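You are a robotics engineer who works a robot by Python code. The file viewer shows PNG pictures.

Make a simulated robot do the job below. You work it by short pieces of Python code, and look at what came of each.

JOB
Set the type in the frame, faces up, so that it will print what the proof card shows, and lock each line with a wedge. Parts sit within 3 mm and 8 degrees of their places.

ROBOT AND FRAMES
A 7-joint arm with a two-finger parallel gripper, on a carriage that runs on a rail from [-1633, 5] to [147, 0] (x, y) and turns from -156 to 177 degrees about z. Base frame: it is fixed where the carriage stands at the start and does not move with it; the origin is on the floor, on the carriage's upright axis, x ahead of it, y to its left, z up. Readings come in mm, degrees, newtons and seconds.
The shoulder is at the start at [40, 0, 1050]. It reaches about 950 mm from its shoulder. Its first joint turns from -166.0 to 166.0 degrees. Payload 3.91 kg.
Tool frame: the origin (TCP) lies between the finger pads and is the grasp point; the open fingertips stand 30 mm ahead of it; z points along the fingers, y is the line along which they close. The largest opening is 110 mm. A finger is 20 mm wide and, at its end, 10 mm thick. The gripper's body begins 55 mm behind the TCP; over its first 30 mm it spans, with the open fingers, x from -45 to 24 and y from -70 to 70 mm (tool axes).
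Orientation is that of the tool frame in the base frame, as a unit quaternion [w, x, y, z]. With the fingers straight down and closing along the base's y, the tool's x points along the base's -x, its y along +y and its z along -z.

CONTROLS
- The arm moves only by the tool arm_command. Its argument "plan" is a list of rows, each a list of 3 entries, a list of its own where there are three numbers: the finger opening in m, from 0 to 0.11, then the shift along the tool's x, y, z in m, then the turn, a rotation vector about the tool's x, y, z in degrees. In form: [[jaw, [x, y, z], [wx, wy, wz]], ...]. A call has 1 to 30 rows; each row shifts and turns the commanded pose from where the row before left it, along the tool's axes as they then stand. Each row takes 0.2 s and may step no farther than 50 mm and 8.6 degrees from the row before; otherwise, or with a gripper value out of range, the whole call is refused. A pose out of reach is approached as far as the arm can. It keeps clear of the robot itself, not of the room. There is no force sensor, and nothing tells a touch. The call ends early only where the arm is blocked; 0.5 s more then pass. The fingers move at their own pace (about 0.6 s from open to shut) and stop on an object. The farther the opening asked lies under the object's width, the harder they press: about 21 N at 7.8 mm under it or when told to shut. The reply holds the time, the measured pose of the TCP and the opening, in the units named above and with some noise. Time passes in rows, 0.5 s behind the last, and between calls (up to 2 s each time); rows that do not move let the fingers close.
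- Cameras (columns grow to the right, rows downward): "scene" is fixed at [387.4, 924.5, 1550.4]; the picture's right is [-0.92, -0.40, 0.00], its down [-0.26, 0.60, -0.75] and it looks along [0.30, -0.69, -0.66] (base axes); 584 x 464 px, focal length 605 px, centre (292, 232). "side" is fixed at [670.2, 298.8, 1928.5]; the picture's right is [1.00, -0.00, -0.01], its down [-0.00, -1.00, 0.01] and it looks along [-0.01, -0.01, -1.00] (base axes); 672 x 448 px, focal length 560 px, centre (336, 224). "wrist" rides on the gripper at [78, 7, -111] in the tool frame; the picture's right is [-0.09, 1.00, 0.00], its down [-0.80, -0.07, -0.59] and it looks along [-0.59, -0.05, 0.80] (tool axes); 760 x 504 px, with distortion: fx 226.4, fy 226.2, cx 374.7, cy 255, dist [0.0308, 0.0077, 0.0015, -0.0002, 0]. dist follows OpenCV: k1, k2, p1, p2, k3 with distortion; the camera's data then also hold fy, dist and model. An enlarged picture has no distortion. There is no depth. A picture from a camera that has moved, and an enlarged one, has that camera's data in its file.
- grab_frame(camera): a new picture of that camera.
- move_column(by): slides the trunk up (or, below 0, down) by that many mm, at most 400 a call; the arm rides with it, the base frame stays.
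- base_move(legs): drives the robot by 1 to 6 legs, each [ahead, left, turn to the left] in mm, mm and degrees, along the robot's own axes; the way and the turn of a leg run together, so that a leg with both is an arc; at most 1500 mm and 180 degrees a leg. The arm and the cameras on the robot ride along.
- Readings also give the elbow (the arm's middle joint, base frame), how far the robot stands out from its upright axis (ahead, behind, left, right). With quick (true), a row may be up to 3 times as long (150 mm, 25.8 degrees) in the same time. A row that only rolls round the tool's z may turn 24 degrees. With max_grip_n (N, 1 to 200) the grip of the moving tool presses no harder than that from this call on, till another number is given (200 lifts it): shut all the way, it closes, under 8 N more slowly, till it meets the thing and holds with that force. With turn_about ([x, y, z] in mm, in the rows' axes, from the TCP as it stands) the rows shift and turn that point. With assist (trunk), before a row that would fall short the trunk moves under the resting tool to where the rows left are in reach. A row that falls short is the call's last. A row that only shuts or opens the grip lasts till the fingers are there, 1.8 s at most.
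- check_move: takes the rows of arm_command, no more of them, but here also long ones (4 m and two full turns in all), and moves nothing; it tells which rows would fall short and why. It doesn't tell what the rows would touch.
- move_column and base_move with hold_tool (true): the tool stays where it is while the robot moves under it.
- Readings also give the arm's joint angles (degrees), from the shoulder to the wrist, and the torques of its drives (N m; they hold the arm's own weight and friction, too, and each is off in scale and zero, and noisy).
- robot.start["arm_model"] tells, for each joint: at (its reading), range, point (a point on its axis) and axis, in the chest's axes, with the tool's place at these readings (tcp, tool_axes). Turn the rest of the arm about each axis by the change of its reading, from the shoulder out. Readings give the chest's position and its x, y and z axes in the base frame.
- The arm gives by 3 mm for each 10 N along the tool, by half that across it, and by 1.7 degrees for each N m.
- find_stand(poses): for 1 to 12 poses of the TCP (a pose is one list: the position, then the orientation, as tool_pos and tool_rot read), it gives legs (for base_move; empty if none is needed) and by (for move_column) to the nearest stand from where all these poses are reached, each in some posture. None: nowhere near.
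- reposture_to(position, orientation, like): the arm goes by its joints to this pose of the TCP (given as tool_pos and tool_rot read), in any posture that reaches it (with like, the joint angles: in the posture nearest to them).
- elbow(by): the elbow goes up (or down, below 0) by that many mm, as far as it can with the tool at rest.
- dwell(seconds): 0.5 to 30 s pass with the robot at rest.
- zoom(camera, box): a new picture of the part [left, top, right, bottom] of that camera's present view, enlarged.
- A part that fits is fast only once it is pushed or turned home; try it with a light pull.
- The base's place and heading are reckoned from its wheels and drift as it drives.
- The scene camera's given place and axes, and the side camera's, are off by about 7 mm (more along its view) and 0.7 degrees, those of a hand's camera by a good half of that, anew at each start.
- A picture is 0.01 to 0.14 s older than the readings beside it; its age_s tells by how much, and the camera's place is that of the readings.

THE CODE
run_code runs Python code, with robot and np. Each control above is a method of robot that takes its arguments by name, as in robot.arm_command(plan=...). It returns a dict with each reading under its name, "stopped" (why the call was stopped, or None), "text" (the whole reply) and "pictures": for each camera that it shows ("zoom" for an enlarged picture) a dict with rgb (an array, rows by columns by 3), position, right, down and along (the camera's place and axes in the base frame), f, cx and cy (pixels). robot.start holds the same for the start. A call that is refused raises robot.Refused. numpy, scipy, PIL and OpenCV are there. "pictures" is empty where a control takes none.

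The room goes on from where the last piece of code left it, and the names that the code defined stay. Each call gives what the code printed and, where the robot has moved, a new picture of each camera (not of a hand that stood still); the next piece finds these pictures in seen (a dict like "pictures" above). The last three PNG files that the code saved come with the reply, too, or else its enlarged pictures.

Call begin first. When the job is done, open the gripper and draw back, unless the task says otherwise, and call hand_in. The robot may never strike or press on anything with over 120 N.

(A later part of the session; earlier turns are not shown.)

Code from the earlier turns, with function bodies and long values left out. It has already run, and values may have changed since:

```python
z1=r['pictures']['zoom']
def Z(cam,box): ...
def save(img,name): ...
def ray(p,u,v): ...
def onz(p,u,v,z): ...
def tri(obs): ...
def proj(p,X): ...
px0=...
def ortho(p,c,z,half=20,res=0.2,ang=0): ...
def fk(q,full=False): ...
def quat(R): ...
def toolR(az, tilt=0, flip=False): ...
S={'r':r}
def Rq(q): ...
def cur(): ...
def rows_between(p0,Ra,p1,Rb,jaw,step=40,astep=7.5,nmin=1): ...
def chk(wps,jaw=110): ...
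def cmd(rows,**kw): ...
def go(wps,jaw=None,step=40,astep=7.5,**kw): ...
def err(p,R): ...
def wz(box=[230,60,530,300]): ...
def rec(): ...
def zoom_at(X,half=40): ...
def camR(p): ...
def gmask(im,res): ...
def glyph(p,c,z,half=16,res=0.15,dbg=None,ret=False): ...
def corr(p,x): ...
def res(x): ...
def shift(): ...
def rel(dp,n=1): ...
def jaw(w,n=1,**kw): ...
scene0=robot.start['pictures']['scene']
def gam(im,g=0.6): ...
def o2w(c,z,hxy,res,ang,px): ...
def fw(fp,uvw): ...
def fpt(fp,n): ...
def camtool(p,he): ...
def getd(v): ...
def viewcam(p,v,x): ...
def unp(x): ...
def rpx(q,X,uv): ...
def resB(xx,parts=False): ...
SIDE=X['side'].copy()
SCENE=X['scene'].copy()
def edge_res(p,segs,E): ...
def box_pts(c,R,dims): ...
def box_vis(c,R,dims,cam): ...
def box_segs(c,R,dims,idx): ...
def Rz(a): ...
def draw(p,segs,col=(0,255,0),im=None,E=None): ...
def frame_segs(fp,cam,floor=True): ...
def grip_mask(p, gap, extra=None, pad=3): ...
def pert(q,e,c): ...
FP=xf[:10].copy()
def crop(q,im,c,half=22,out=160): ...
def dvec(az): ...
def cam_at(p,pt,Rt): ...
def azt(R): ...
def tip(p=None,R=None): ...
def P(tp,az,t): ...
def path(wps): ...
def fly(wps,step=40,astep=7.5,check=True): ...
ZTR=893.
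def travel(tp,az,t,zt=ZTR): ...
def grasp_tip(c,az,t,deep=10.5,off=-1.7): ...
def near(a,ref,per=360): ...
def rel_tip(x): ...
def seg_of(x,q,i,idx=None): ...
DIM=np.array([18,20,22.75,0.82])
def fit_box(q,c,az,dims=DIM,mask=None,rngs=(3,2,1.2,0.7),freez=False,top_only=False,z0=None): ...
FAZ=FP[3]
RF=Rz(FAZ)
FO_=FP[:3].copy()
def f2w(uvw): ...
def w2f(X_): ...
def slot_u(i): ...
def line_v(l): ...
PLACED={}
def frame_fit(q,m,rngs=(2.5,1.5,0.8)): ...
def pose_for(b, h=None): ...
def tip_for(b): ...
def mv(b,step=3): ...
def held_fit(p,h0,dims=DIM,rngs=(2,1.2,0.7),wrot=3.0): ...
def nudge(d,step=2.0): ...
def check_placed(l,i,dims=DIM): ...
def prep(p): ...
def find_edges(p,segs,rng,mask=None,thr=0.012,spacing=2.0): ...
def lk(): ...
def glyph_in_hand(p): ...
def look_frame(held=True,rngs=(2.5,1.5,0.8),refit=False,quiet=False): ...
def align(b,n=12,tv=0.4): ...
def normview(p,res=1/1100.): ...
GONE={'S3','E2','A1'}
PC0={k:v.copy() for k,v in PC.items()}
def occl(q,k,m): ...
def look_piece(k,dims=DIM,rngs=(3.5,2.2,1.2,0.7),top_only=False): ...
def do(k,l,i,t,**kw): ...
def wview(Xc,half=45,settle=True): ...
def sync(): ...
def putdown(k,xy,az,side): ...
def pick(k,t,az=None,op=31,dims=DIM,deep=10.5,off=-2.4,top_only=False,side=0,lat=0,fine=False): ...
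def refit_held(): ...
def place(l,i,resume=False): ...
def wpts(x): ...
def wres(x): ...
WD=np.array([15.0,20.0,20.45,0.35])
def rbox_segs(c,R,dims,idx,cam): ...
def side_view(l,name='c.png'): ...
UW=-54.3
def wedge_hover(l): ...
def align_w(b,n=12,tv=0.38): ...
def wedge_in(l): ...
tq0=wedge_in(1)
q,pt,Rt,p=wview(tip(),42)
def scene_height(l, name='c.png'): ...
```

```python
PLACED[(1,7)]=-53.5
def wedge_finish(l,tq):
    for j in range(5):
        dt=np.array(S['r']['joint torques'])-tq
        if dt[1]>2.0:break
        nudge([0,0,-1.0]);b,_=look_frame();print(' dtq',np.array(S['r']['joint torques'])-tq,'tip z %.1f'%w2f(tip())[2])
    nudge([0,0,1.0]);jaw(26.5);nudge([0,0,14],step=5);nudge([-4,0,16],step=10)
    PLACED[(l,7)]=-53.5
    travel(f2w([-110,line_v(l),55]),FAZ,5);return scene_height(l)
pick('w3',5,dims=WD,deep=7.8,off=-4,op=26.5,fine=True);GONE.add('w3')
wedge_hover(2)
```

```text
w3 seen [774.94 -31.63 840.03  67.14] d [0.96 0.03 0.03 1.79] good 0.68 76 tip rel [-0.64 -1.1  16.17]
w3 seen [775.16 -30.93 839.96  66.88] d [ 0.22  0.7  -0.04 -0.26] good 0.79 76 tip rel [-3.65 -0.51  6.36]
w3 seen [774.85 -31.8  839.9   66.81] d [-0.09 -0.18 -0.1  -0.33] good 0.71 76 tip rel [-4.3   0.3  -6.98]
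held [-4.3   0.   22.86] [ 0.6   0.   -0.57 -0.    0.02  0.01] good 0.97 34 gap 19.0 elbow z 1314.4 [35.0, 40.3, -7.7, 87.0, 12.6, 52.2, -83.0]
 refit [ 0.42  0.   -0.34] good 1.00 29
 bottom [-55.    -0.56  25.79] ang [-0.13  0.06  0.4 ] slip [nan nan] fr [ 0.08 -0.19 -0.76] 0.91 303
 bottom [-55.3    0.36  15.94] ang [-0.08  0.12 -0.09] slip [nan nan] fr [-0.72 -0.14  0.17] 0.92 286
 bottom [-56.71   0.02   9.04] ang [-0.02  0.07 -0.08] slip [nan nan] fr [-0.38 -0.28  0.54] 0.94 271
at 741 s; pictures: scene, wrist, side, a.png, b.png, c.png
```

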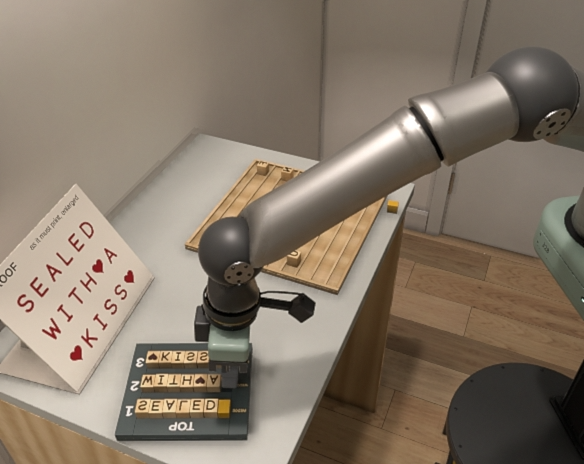

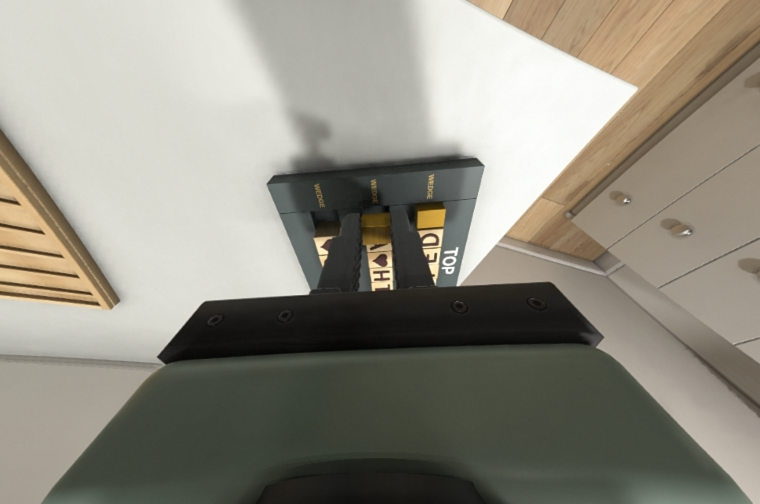

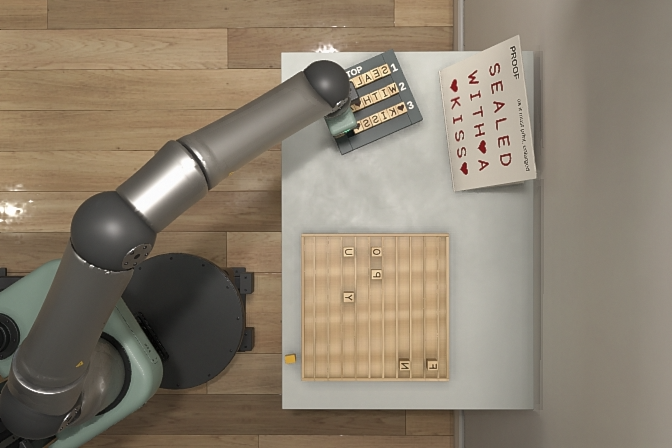

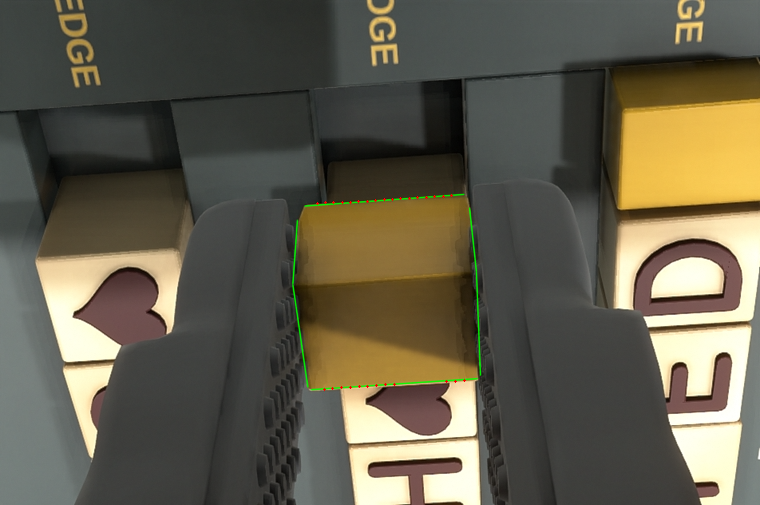

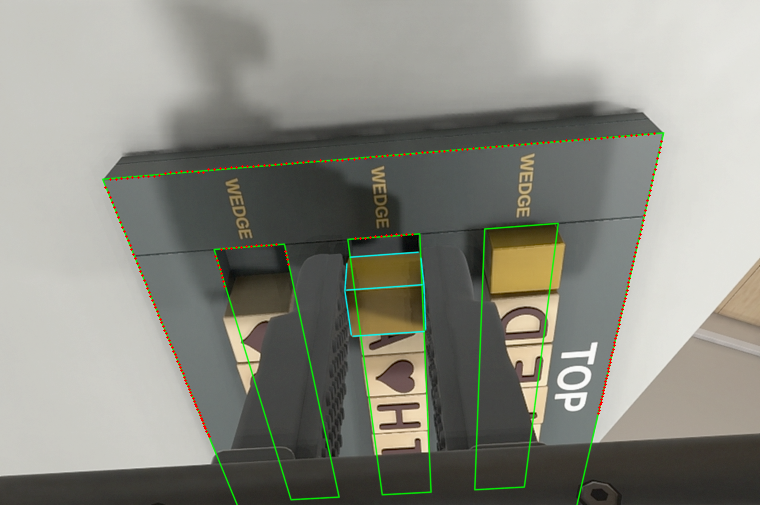

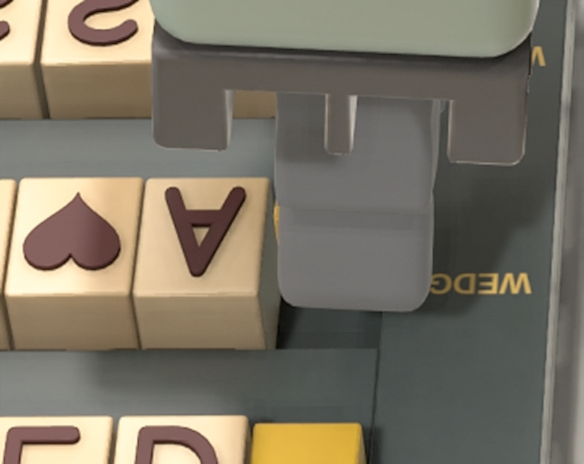

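```python
tq0=wedge_in(2);hp2=wedge_finish(2,tq0)
```

```text
bottom [-56.71   0.02   9.1 ] ang [-0.    0.06 -0.1 ] slip [nan nan] fr [-0.38 -0.3   0.49] 0.92 269
 bottom [-55.1   -0.6    2.63] ang [-0.08  0.08 -0.09] slip [nan nan] fr [-0.29  0.76  0.06] 0.96 251
 bottom [-54.23   0.55   2.13] ang [-0.11  0.07 -0.08] slip [nan nan] fr [-0.14  0.53 -0.16] 0.96 254
 bottom [-55.27   0.03   3.38] ang [-0.08  0.07 -0.08] slip [nan nan] fr [-0.07  0.54 -0.37] 0.96 253
 dtq [-0.27  0.01 -0.24  0.32  0.01  0.01 -0.03]
 bottom [-54.88   0.74  -0.77] ang [ 0.1  -0.02 -0.03] slip [nan nan] fr [-0.64  0.5   2.01] 0.96 249
 dtq [-0.73 -0.18 -0.09  0.2  -0.05 -0.12 -0.05]
not in; lifting
 bottom [-55.27  -0.21   1.09] ang [-0.1   0.1  -0.09] slip [nan nan] fr [-0.41  0.25 -0.67] 0.96 248
 dtq [-0.25  0.48  0.02  0.15  0.01 -0.02  0.01]
 bottom [-55.27  -0.4   -3.84] ang [-0.06  0.11 -0.09] slip [nan nan] fr [-0.96  0.42 -0.1 ] 0.95 241
 dtq [-0.31 -0.62 -0.33  0.77 -0.02  0.08 -0.02]
 bottom [-54.92   0.54  -5.55] ang [-0.19  0.05 -0.11] slip [nan nan] fr [-0.59 -0.42  0.29] 0.95 239
 dtq [-1.71 -0.46  0.64  0.55  0.32 -0.03 -0.03]
 bottom [-54.19   0.45  -8.71] ang [-0.05  0.12 -0.07] slip [nan nan] fr [-0.2   0.11  0.55] 0.96 234
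 dtq [ 0.    0.21  0.55  0.71  0.06 -0.02 -0.09]
 bottom [-54.1    0.57  -9.68] ang [-0.21  0.08 -0.12] slip [nan nan] fr [-0.27 -0.53 -0.12] 0.96 232
 dtq [-1.73  0.08  0.63 -0.34  0.36 -0.15 -0.02] tip z 3.5
 bottom [-54.03   0.   -10.28] ang [-0.29 -0.08 -0.09] slip [nan nan] fr [-0.45 -0.08 -0.47] 0.96 231
 dtq [-2.02  1.8   1.6   1.7   0.45  0.47  0.  ] tip z 2.9
 bottom [-54.02   0.   -10.28] ang [-0.29 -0.08 -0.09] slip [nan nan] fr [-0.45 -0.08 -0.48] 0.96 231
 dtq [-2.04  1.76  1.49  1.67  0.47  0.5  -0.03] tip z 2.9
 bottom [-54.02   0.01 -10.29] ang [-0.24  0.   -0.04] slip [nan nan] fr [-0.48  0.01 -0.46] 0.95 231
 dtq [-1.15  3.36  1.23  1.98  0.24 -0.04  0.01] tip z 2.9
at 759 s; pictures: scene, wrist, side, b.png, c.png
```

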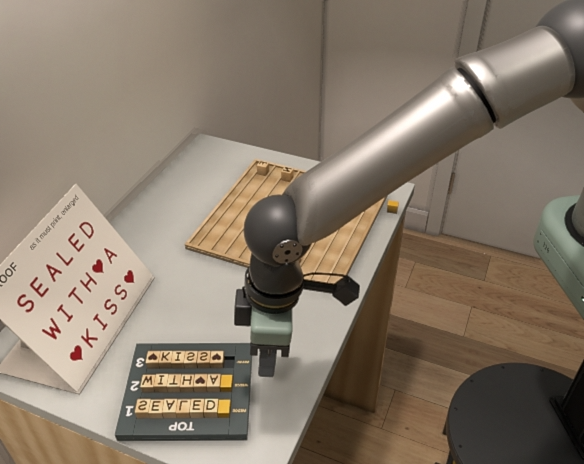

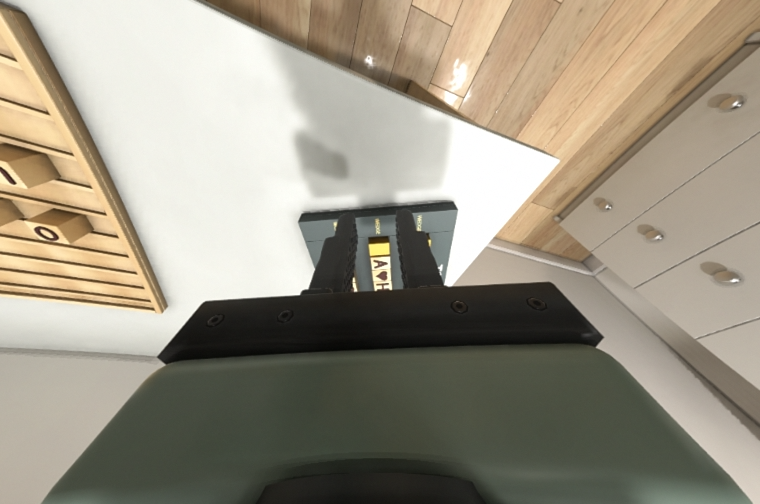

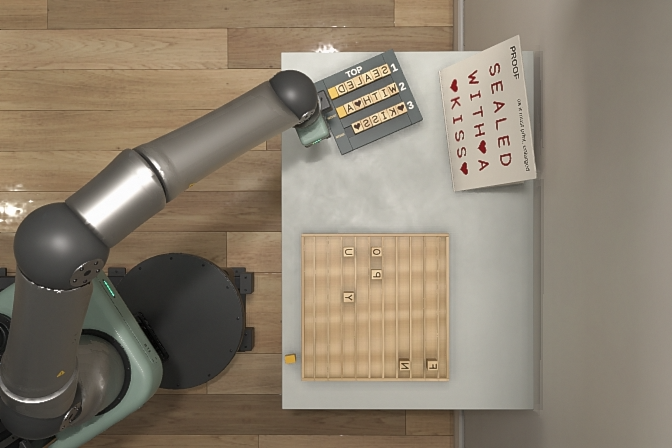

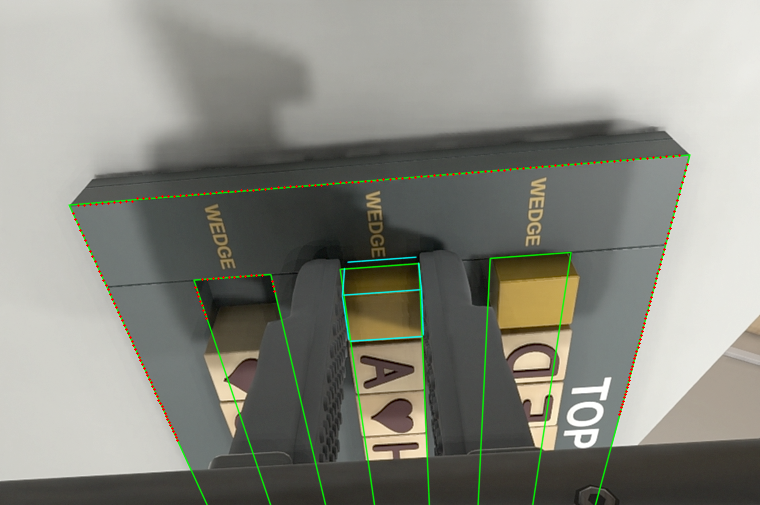

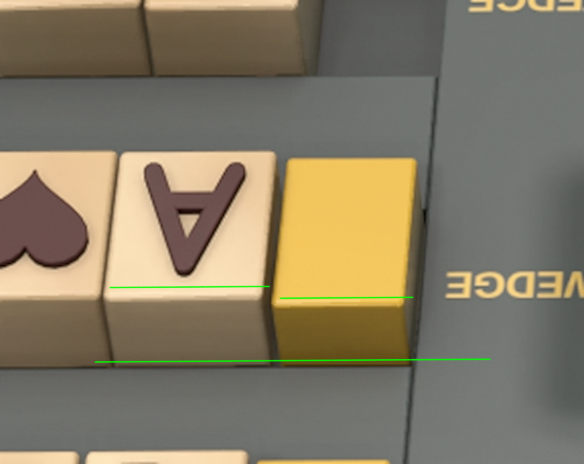

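```python
pick('w2',5,dims=WD,deep=6.6,off=-3.7,op=26.5,fine=True);GONE.add('w2')
```

```text
w2 seen [560.88  32.87 840.23  98.37] d [0.25 0.04 0.23 1.05] good 0.84 75 tip rel [-4.19  4.17 10.04]
w2 seen [561.08  32.82 839.93  98.62] d [ 0.2  -0.04 -0.07  0.26] good 0.91 76 tip rel [-4.52 -0.51  5.1 ]
w2 seen [561.01  33.34 840.27  98.34] d [ 0.12  0.48  0.27 -0.02] good 0.86 59 tip rel [-3.06 -2.67 -4.28]
w2 seen [560.99  33.25 840.    98.05] d [ 0.1   0.38  0.   -0.31] good 0.88 76 tip rel [-2.28 -0.41 -5.74]
w2 seen [560.66  32.28 840.14  98.24] d [-0.22 -0.58  0.14 -0.12] good 0.88 76 tip rel [-3.88  0.29 -5.27]
held [-3.95  0.   24.29] [ 0.37  0.   -0.8  -0.    0.02  0.  ] good 1.00 34 gap 19.2 elbow z 1404.6 [31.9, 16.6, -3.0, 129.5, 9.9, 35.3, -108.7]
at 770 s; pictures: scene, wrist, side, a.png
```

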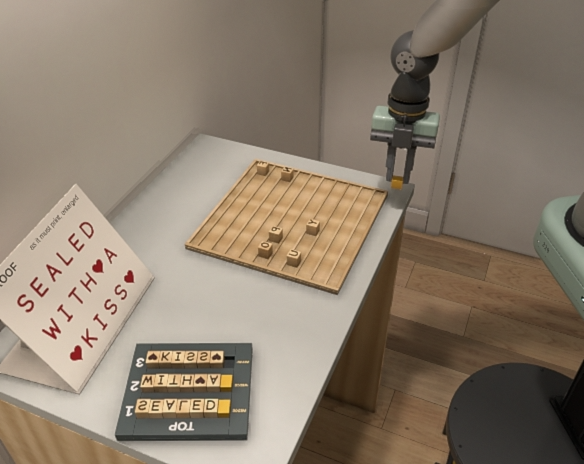

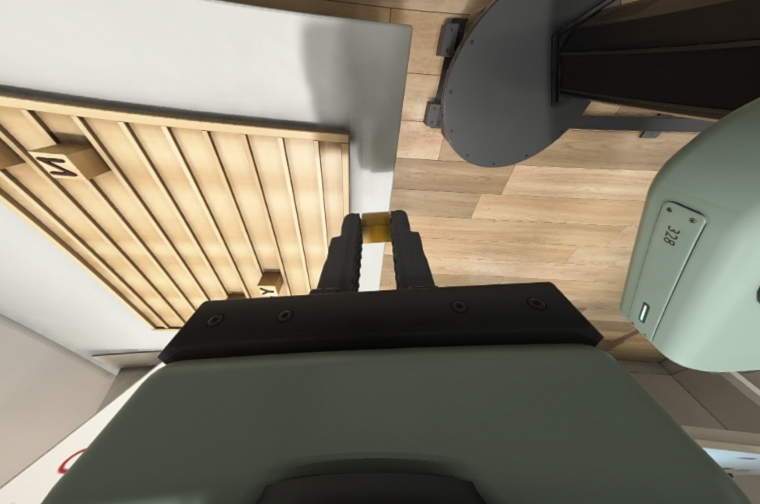

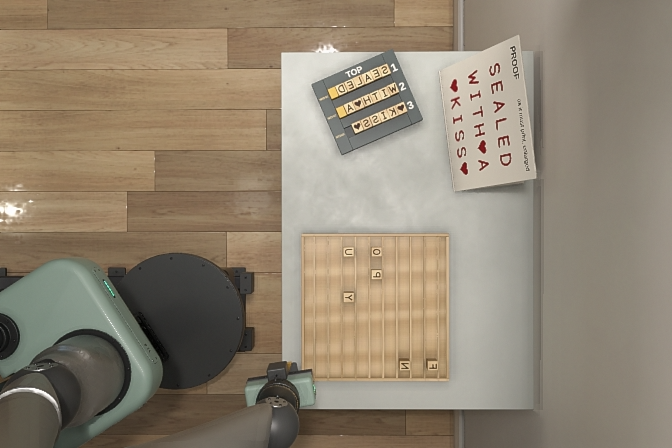

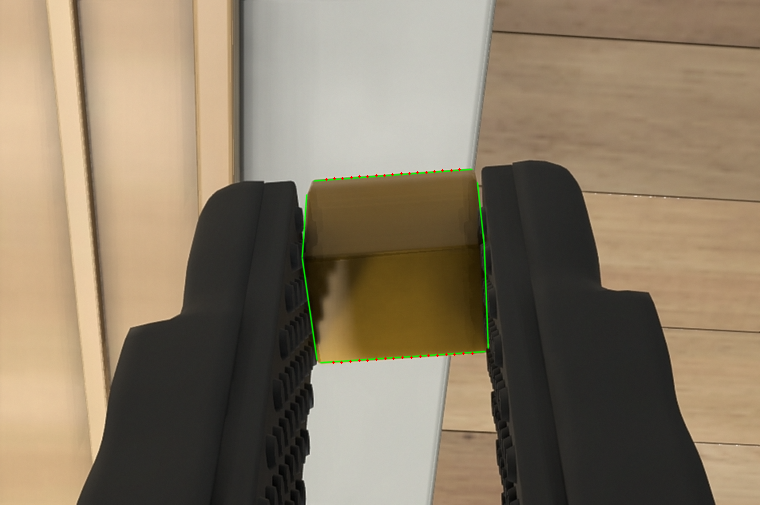

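```python
fly([([620,200,ZTR+5],60,5)])
UW=-54.6
wedge_hover(3);UW=-54.4
tq0=wedge_in(3)
```

```text
refit [ 0.33  0.   -0.48] good 0.97 29
 bottom [-55.29 -38.6   25.17] ang [-0.03 -0.14  0.2 ] slip [nan nan] fr [-1.27 -0.22 -0.52] 0.88 213
 bottom [-55.71 -39.81  16.71] ang [ 0.01 -0.12  0.2 ] slip [nan nan] fr [-0.13 -0.44  0.02] 0.89 187
 bottom [-55.65 -39.78   7.53] ang [-0.06 -0.1   0.18] slip [nan nan] fr [-1.18 -0.56 -0.17] 0.91 159
 bottom [-55.62 -39.75   7.61] ang [-0.06 -0.1   0.19] slip [nan nan] fr [-1.17 -0.58 -0.14] 0.91 160
 bottom [-54.81 -39.79   2.33] ang [ 0.02 -0.11  0.15] slip [nan nan] fr [-0.08 -1.28 -0.35] 0.92 132
 dtq [-0.25 -0.21 -0.62 -0.19 -0.04  0.    0.06]
 bottom [-54.67 -40.32  -3.72] ang [-0.04 -0.15  0.19] slip [nan nan] fr [-1.14 -0.4  -0.1 ] 0.88 125
 dtq [ 0.2   0.24 -0.06 -0.19 -0.01  0.    0.07]
 bottom [-54.49 -40.34  -5.77] ang [-0.   -0.06  0.23] slip [nan nan] fr [-0.36  0.41  0.49] 0.89 118
 dtq [ 0.24  0.23 -0.66  0.27  0.01  0.04  0.11]
 bottom [-54.24 -39.43  -8.98] ang [ 0.08 -0.03  0.3 ] slip [nan nan] fr [-0.62 -0.85 -0.04] 0.89 105
 dtq [-0.3   0.32 -0.58 -0.07  0.04  0.04  0.05]
at 784 s; pictures: scene, wrist, side, a.png, b.png, c.png
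```

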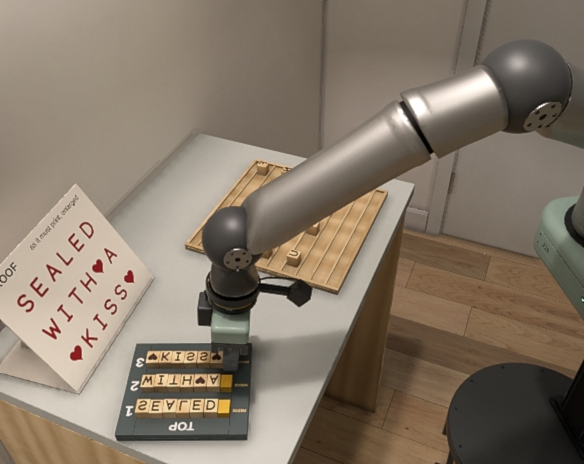

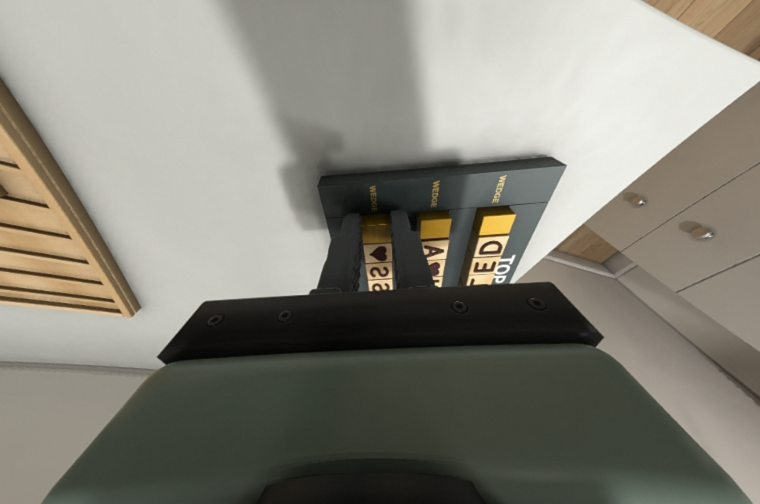

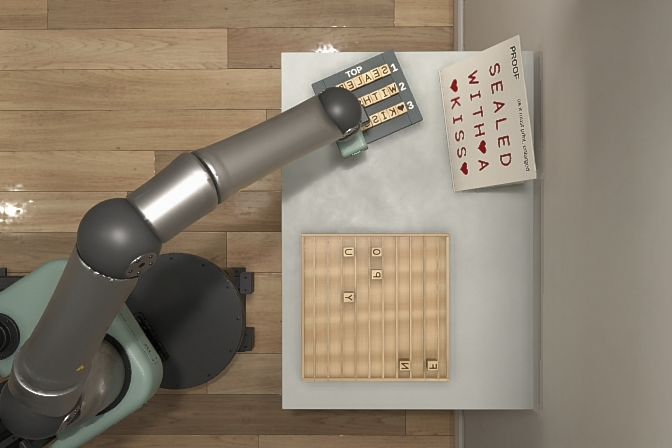

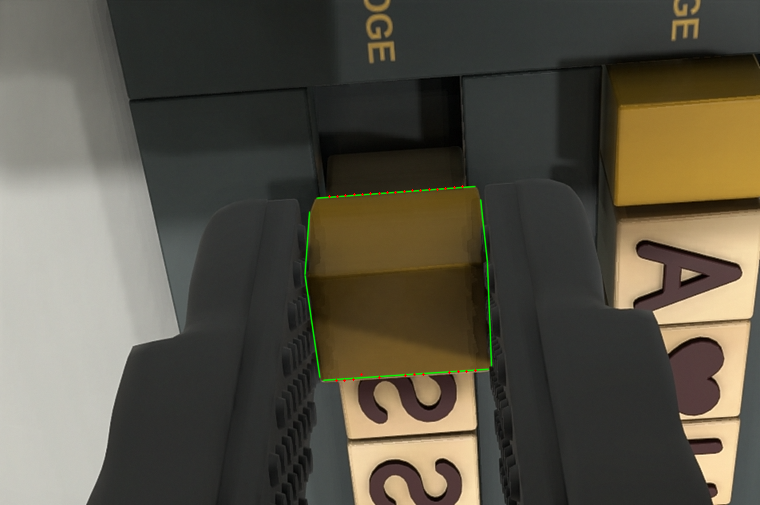

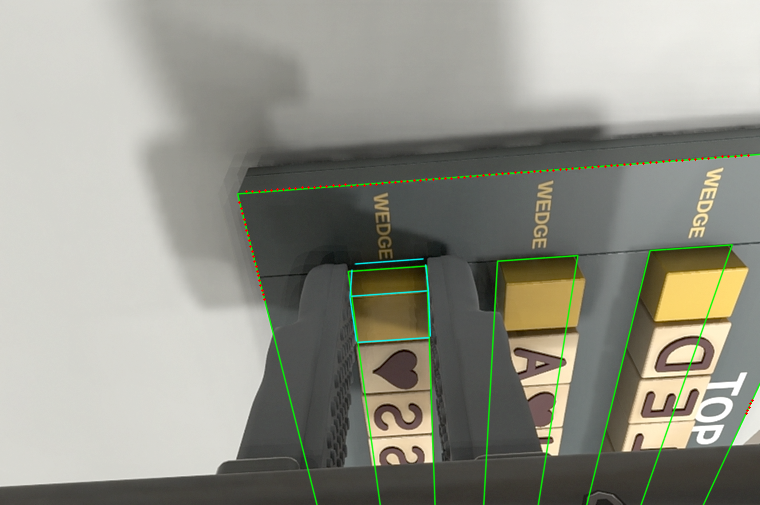

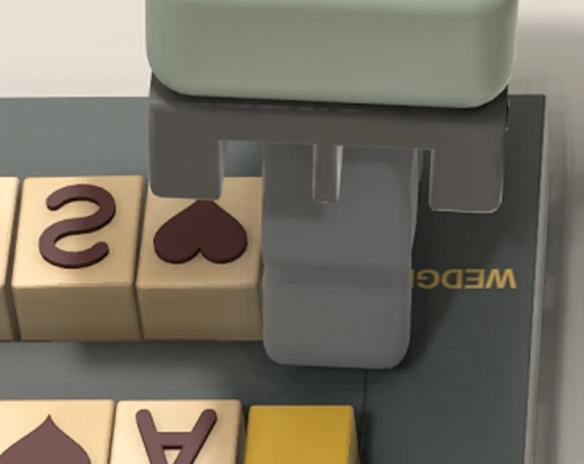

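```python
for j in range(8):
    nudge([0,0,-1.0]);b,_=look_frame();dt=np.array(S['r']['joint torques'])-tq0;print(' dtq',dt,'tip z %.1f'%w2f(tip())[2])
    if dt[1]>9 or w2f(tip())[2]<2.3:break
save(S['dbg'],'b.png')
```

```text
bottom [-54.23 -39.42  -9.9 ] ang [-0.02 -0.09  0.27] slip [nan nan] fr [-0.37 -0.59  0.18] 0.92 106
 dtq [ 0.17  0.07 -0.57  0.26 -0.03 -0.01  0.06] tip z 4.7
 bottom [-54.24 -39.26 -10.64] ang [-0.18 -0.03  0.24] slip [nan nan] fr [-0.28 -0.07  0.24] 0.93 105
 dtq [-1.72  0.11  0.73 -0.22  0.33  0.    0.07] tip z 4.0
 bottom [-54.1  -39.66 -10.55] ang [-0.17 -0.01  0.21] slip [nan nan] fr [-0.27 -0.01  0.24] 0.91 106
 dtq [-2.29  2.23  1.77  1.02  0.63 -0.13  0.02] tip z 4.1
 bottom [-54.26 -39.82 -10.37] ang [-0.06 -0.09  0.07] slip [nan nan] fr [-0.84 -0.19 -0.45] 0.87 103
 dtq [-0.7   3.97  0.66  1.95  0.27 -0.08  0.02] tip z 4.3
 bottom [-54.24 -39.83 -10.38] ang [-0.04 -0.2   0.09] slip [nan nan] fr [-0.82 -0.17 -0.46] 0.85 104
 dtq [-0.66  5.32  0.96  2.64  0.17  0.37  0.08] tip z 4.2
 bottom [-54.18 -39.83 -10.49] ang [-0.04 -0.21  0.1 ] slip [nan nan] fr [-0.34 -0.25 -0.12] 0.85 104
 dtq [-1.82  6.2   2.32  2.69  0.52  0.23  0.  ] tip z 4.1
 bottom [-53.87 -39.83 -10.65] ang [ 0.01 -0.25  0.44] slip [nan nan] fr [ 0.44 -0.52 -0.01] 0.96 104
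 dtq [-1.11  5.69  1.4   3.48  0.33  0.25  0.09] tip z 4.0
 bottom [-54.13 -39.82 -10.53] ang [ 0.04 -0.19  0.33] slip [nan nan] fr [ 0.17 -0.69  0.11] 0.86 104
 dtq [-0.31  7.56  0.56  3.5   0.35 -0.28  0.11] tip z 4.1
at 791 s; pictures: scene, wrist, side, b.png
```

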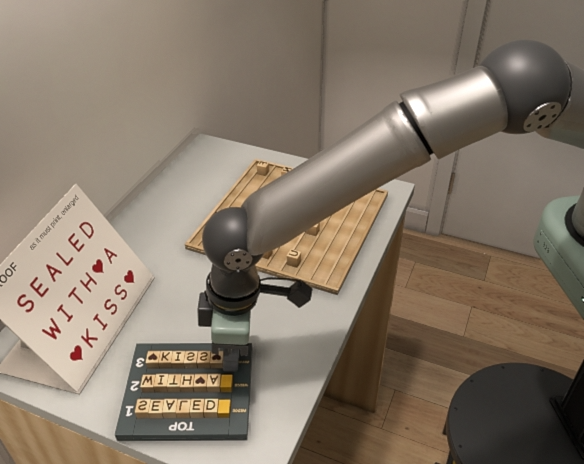

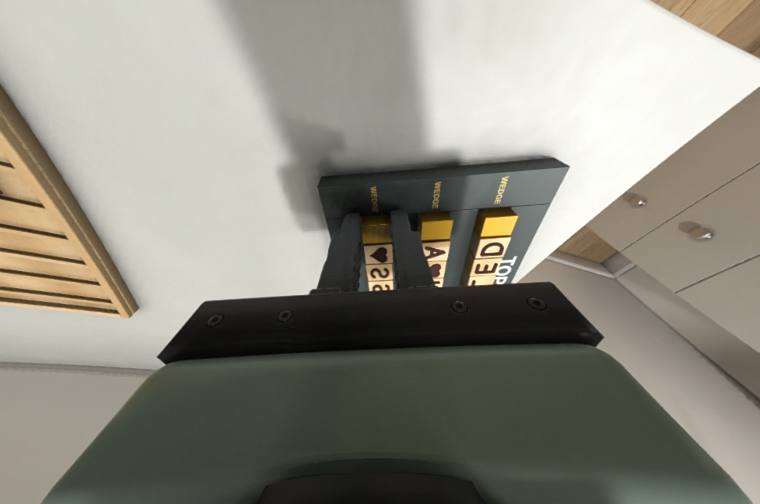

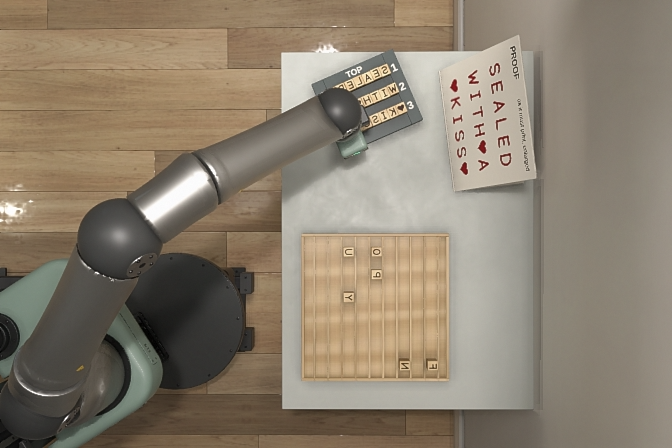

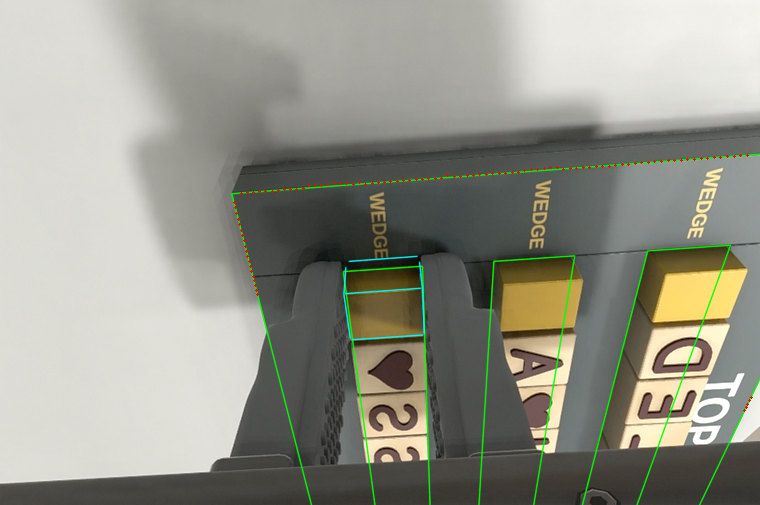

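```python
nudge([0,0,4.5]);b,_=look_frame();print(' dtq',np.array(S['r']['joint torques'])-tq0)
for j in range(5):
    nudge([0,0,1.0]);b,_=look_frame();dt=np.array(S['r']['joint torques'])-tq0;print(' dtq',dt)
    if dt[1]<-2.5 or b[2]>-9.0:break
save(S['dbg'],'b.png')
```

```text
bottom [-54.11 -39.79 -10.37] ang [-0.21  0.11  0.09] slip [nan nan] fr [-0.72 -0.43 -0.34] 0.84 101
 dtq [-1.44  2.43  1.45  0.68  0.63 -0.08  0.17]
 bottom [-54.29 -39.31 -10.77] ang [-0.17  0.06 -0.02] slip [nan nan] fr [-0.33 -0.16 -0.02] 0.91 101
 dtq [-1.42  1.81  1.16  1.26  0.39  0.37  0.1 ]
 bottom [-54.43 -39.34  -9.84] ang [-0.15  0.22 -0.11] slip [nan nan] fr [ 0.13 -0.4  -0.01] 0.86 104
 dtq [-0.67 -0.87 -0.05  0.11  0.1   0.17  0.07]
 bottom [-54.43 -39.34  -8.54] ang [-0.12  0.33 -0.13] slip [nan nan] fr [-0.6  -0.43  0.2 ] 0.86 110
 dtq [-0.14 -0.3  -0.28  0.16 -0.02 -0.08  0.07]
at 795 s; pictures: scene, wrist, side, b.png
```

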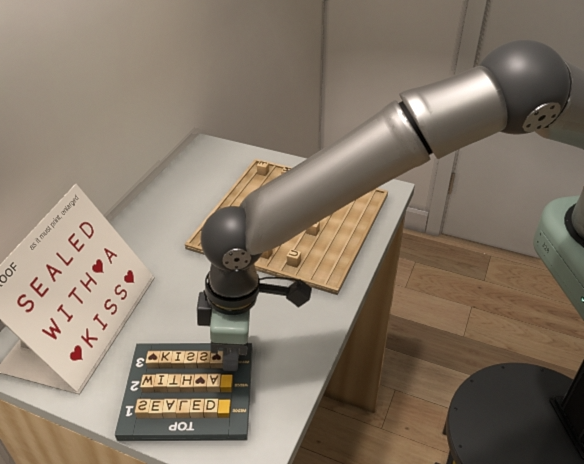

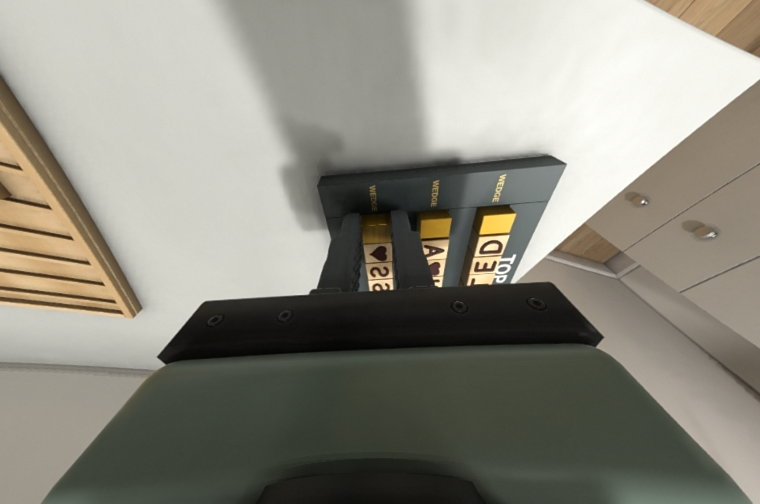

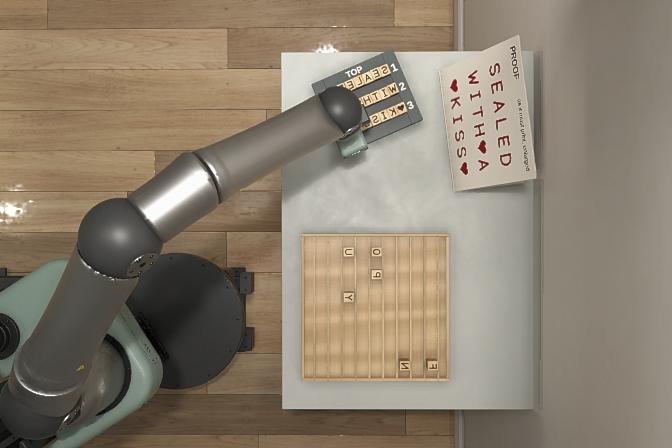

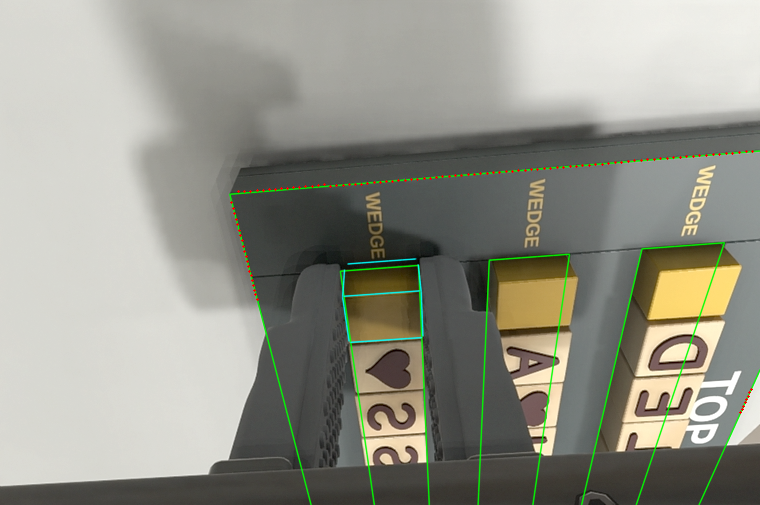

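```python
nudge([0,0,-1.5]);b,_=look_frame()
hp3=wedge_finish(3,tq0)
jaw(110)
travel([640,470,935],FAZ,0,zt=925)
q,pt,Rt,p=wview(FO_+[0,0,8],75);S['cmd']=(pt,Rt);save(p['rgb'],'a.png')
```

```text
bottom [-54.45 -39.49  -9.33] ang [-0.11  0.07 -0.06] slip [nan nan] fr [-1.1   0.29 -0.47] 0.90 107
 bottom [-54.41 -39.44 -10.62] ang [-0.09  0.2  -0.11] slip [nan nan] fr [-0.97 -0.24 -0.09] 0.84 103
 dtq [ 0.26  0.67 -0.53  0.61 -0.04  0.14  0.06] tip z 4.0
 bottom [-54.46 -39.48 -10.73] ang [-0.03  0.07 -0.05] slip [nan nan] fr [-0.94 -0.32 -0.52] 0.88 104
 dtq [0.12 2.12 0.43 2.09 0.06 0.61 0.05] tip z 3.9
at 804 s; pictures: scene, wrist, side, c.png, a.png
```

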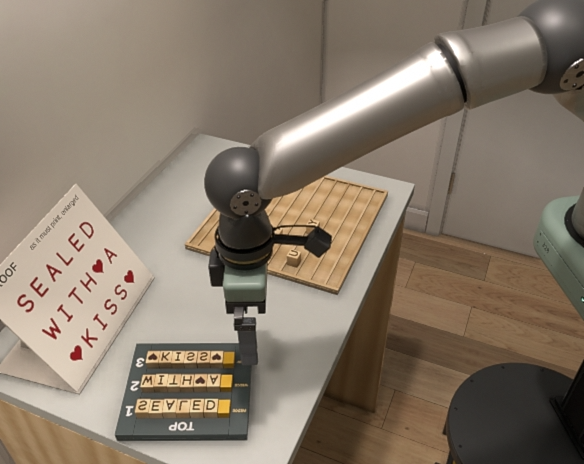

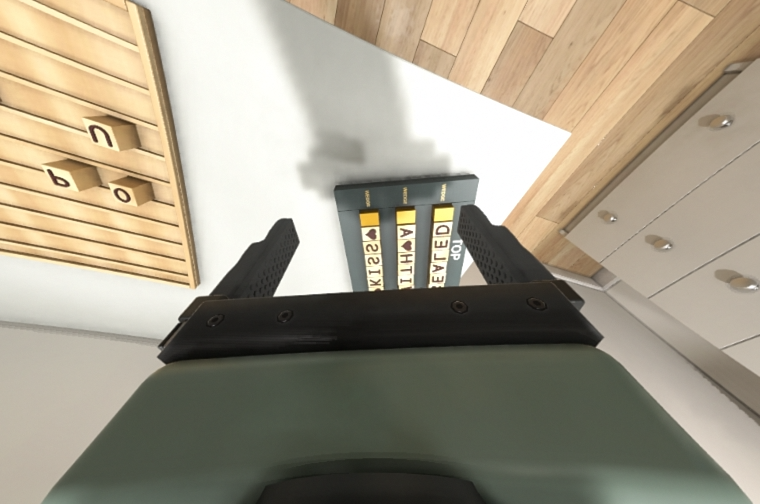

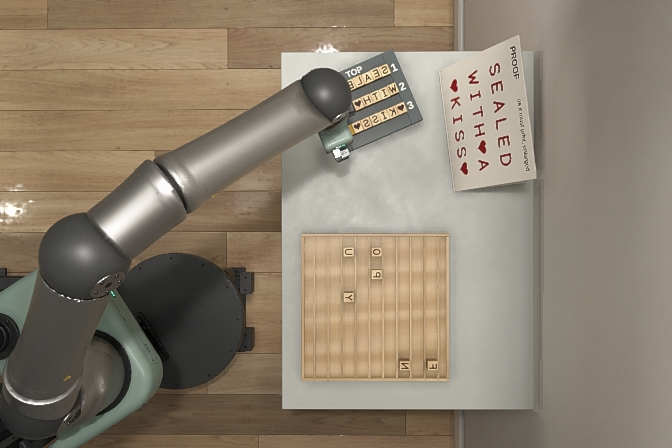

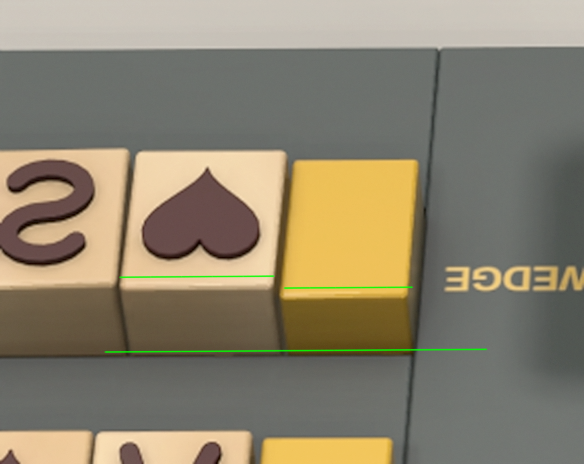

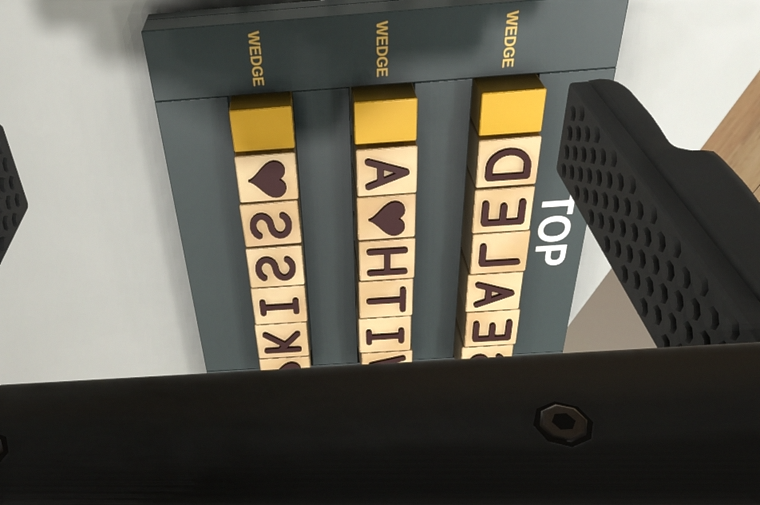

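```python
fly([([600,400,1000],FAZ,0),([540,100,1080],10,0)])
robot.dwell(seconds=3)
zf=Z('side',[305,45,435,160]);qf=corr(zf,SIDE);prep(qf)
# register the side camera to the frame by the picture from the start, with the empty slots
q0_=corr(z1,SIDE);q0_.pop('L',None);prep(q0_)
x0_,piv0,fg0,E0,sg0=frame_fit(q0_,None,rngs=(4,2.5,1.5,0.8));print(x0_,fg0)
qf=pert(qf,x0_,piv0);q0r=pert(q0_,x0_,piv0)
print('frame edges now vs start (mm):',np.median(np.abs(edge_res(qf,sg0[-4:],find_edges(qf,sg0[-4:],1.5)))),np.median(np.abs(edge_res(q0r,sg0[-4:],find_edges(q0r,sg0[-4:],1.5)))))
for l in (1,2,3):
    o=[]
    for i in range(1,8):
        uu,zz,dd=(slot_u(i),13.75,DIM) if i<7 else (-54.0,11.45,WD)
        x,good,n,sg=fit_box(qf,f2w([uu-0.3,line_v(l),zz]),FAZ,dd,top_only=True,rngs=(1.5,1,0.7))
        o.append(np.r_[(w2f(x[:3])-[uu,line_v(l),0])[:2],x[3]-FAZ])
    print('line',l,'du,dv,yaw\n',np.array(o).T)
for k in 'UOPYNF':
    u,v=px0[k];q=corr(Z('side',[u-48,v-32,u+48,v+32]),SIDE);prep(q)
    print(k,fit_box(q,PC0[k][:3],PC0[k][3],rngs=(2,1,0.7),top_only=True)[0]-PC0[k])
im=ortho(qf,FP[:2],852.5,(92,80),0.3,FAZ);save(np.hstack([im,im[:,::-1]]),'a.png')
save(Z('scene',[105,330,265,455])['rgb'],'b.png')
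```

```text
[ 2.31  4.79 -7.4  -0.2   0.13  0.06] 0.7618556701030927
frame edges now vs start (mm): 0.06760306477851319 0.08185487635150837
line 1 du,dv,yaw
 [[-0.08 -0.05  0.05  0.12  0.04  0.13 -0.61]
 [-0.33  0.4  -0.26  0.34 -0.16 -0.12  0.21]
 [ 0.43  0.44  0.49  0.32  0.19  0.4   0.15]]
line 2 du,dv,yaw
 [[ 0.12 -0.01  0.1   0.12  0.05  0.39  0.04]
 [ 0.44 -0.36 -0.    0.38  0.19  0.34  0.36]
 [ 0.34  0.39  0.38  0.39  0.45  0.21  0.16]]
line 3 du,dv,yaw
 [[ 0.17 -0.02  0.11  0.04 -0.49 -0.12 -0.51]
 [-0.07 -0.08  0.3   0.37  0.34  0.66  0.85]
 [ 0.26  0.45  0.39  0.48  1.21  0.2   0.28]]
U [ 0.   -0.   -0.    0.01]
O [ 0. -0. -0. -0.]
P [ 0. -0. -0. -0.]
Y [ 0.   -0.   -0.   -0.01]
N [ 0.42  0.   -0.    0.08]
F [-0.01  0.   -0.   -0.03]
at 809 s; pictures: scene, wrist, side, a.png, b.png
```

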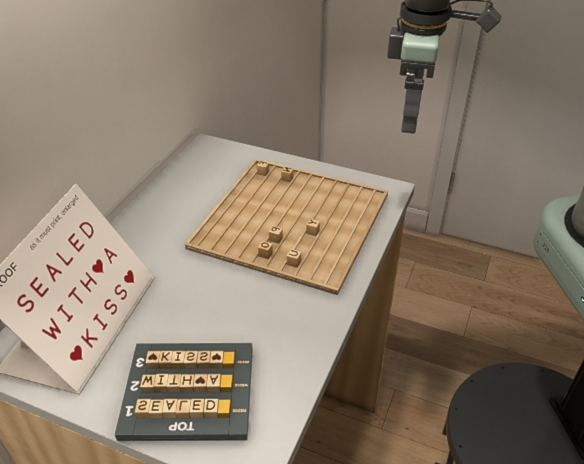

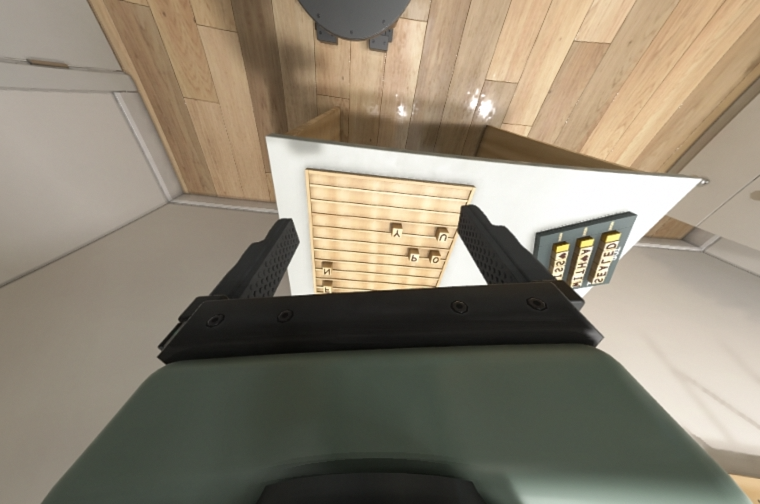

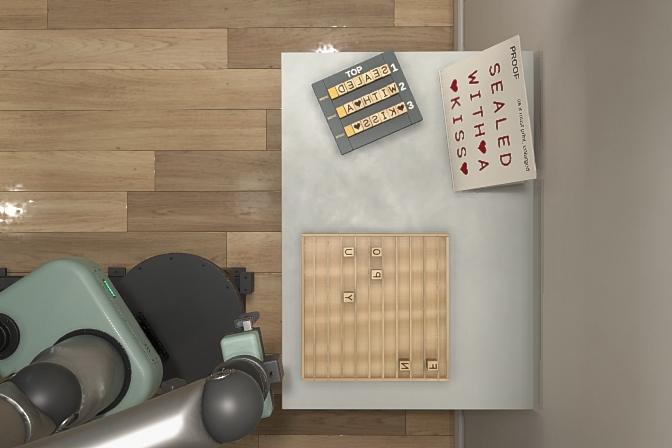

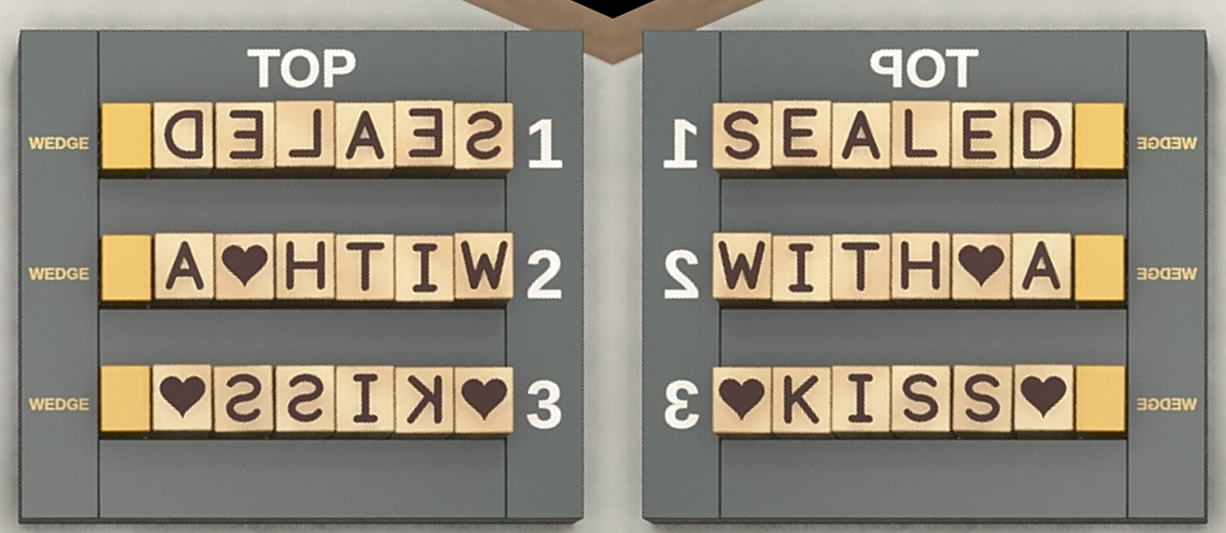

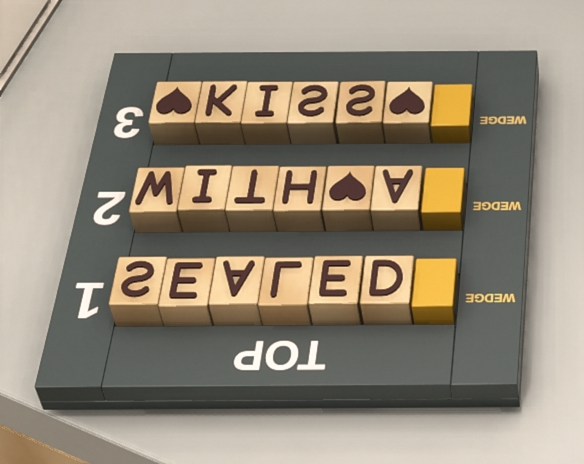

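Request:
hand_in()

```text
Handed in.
```

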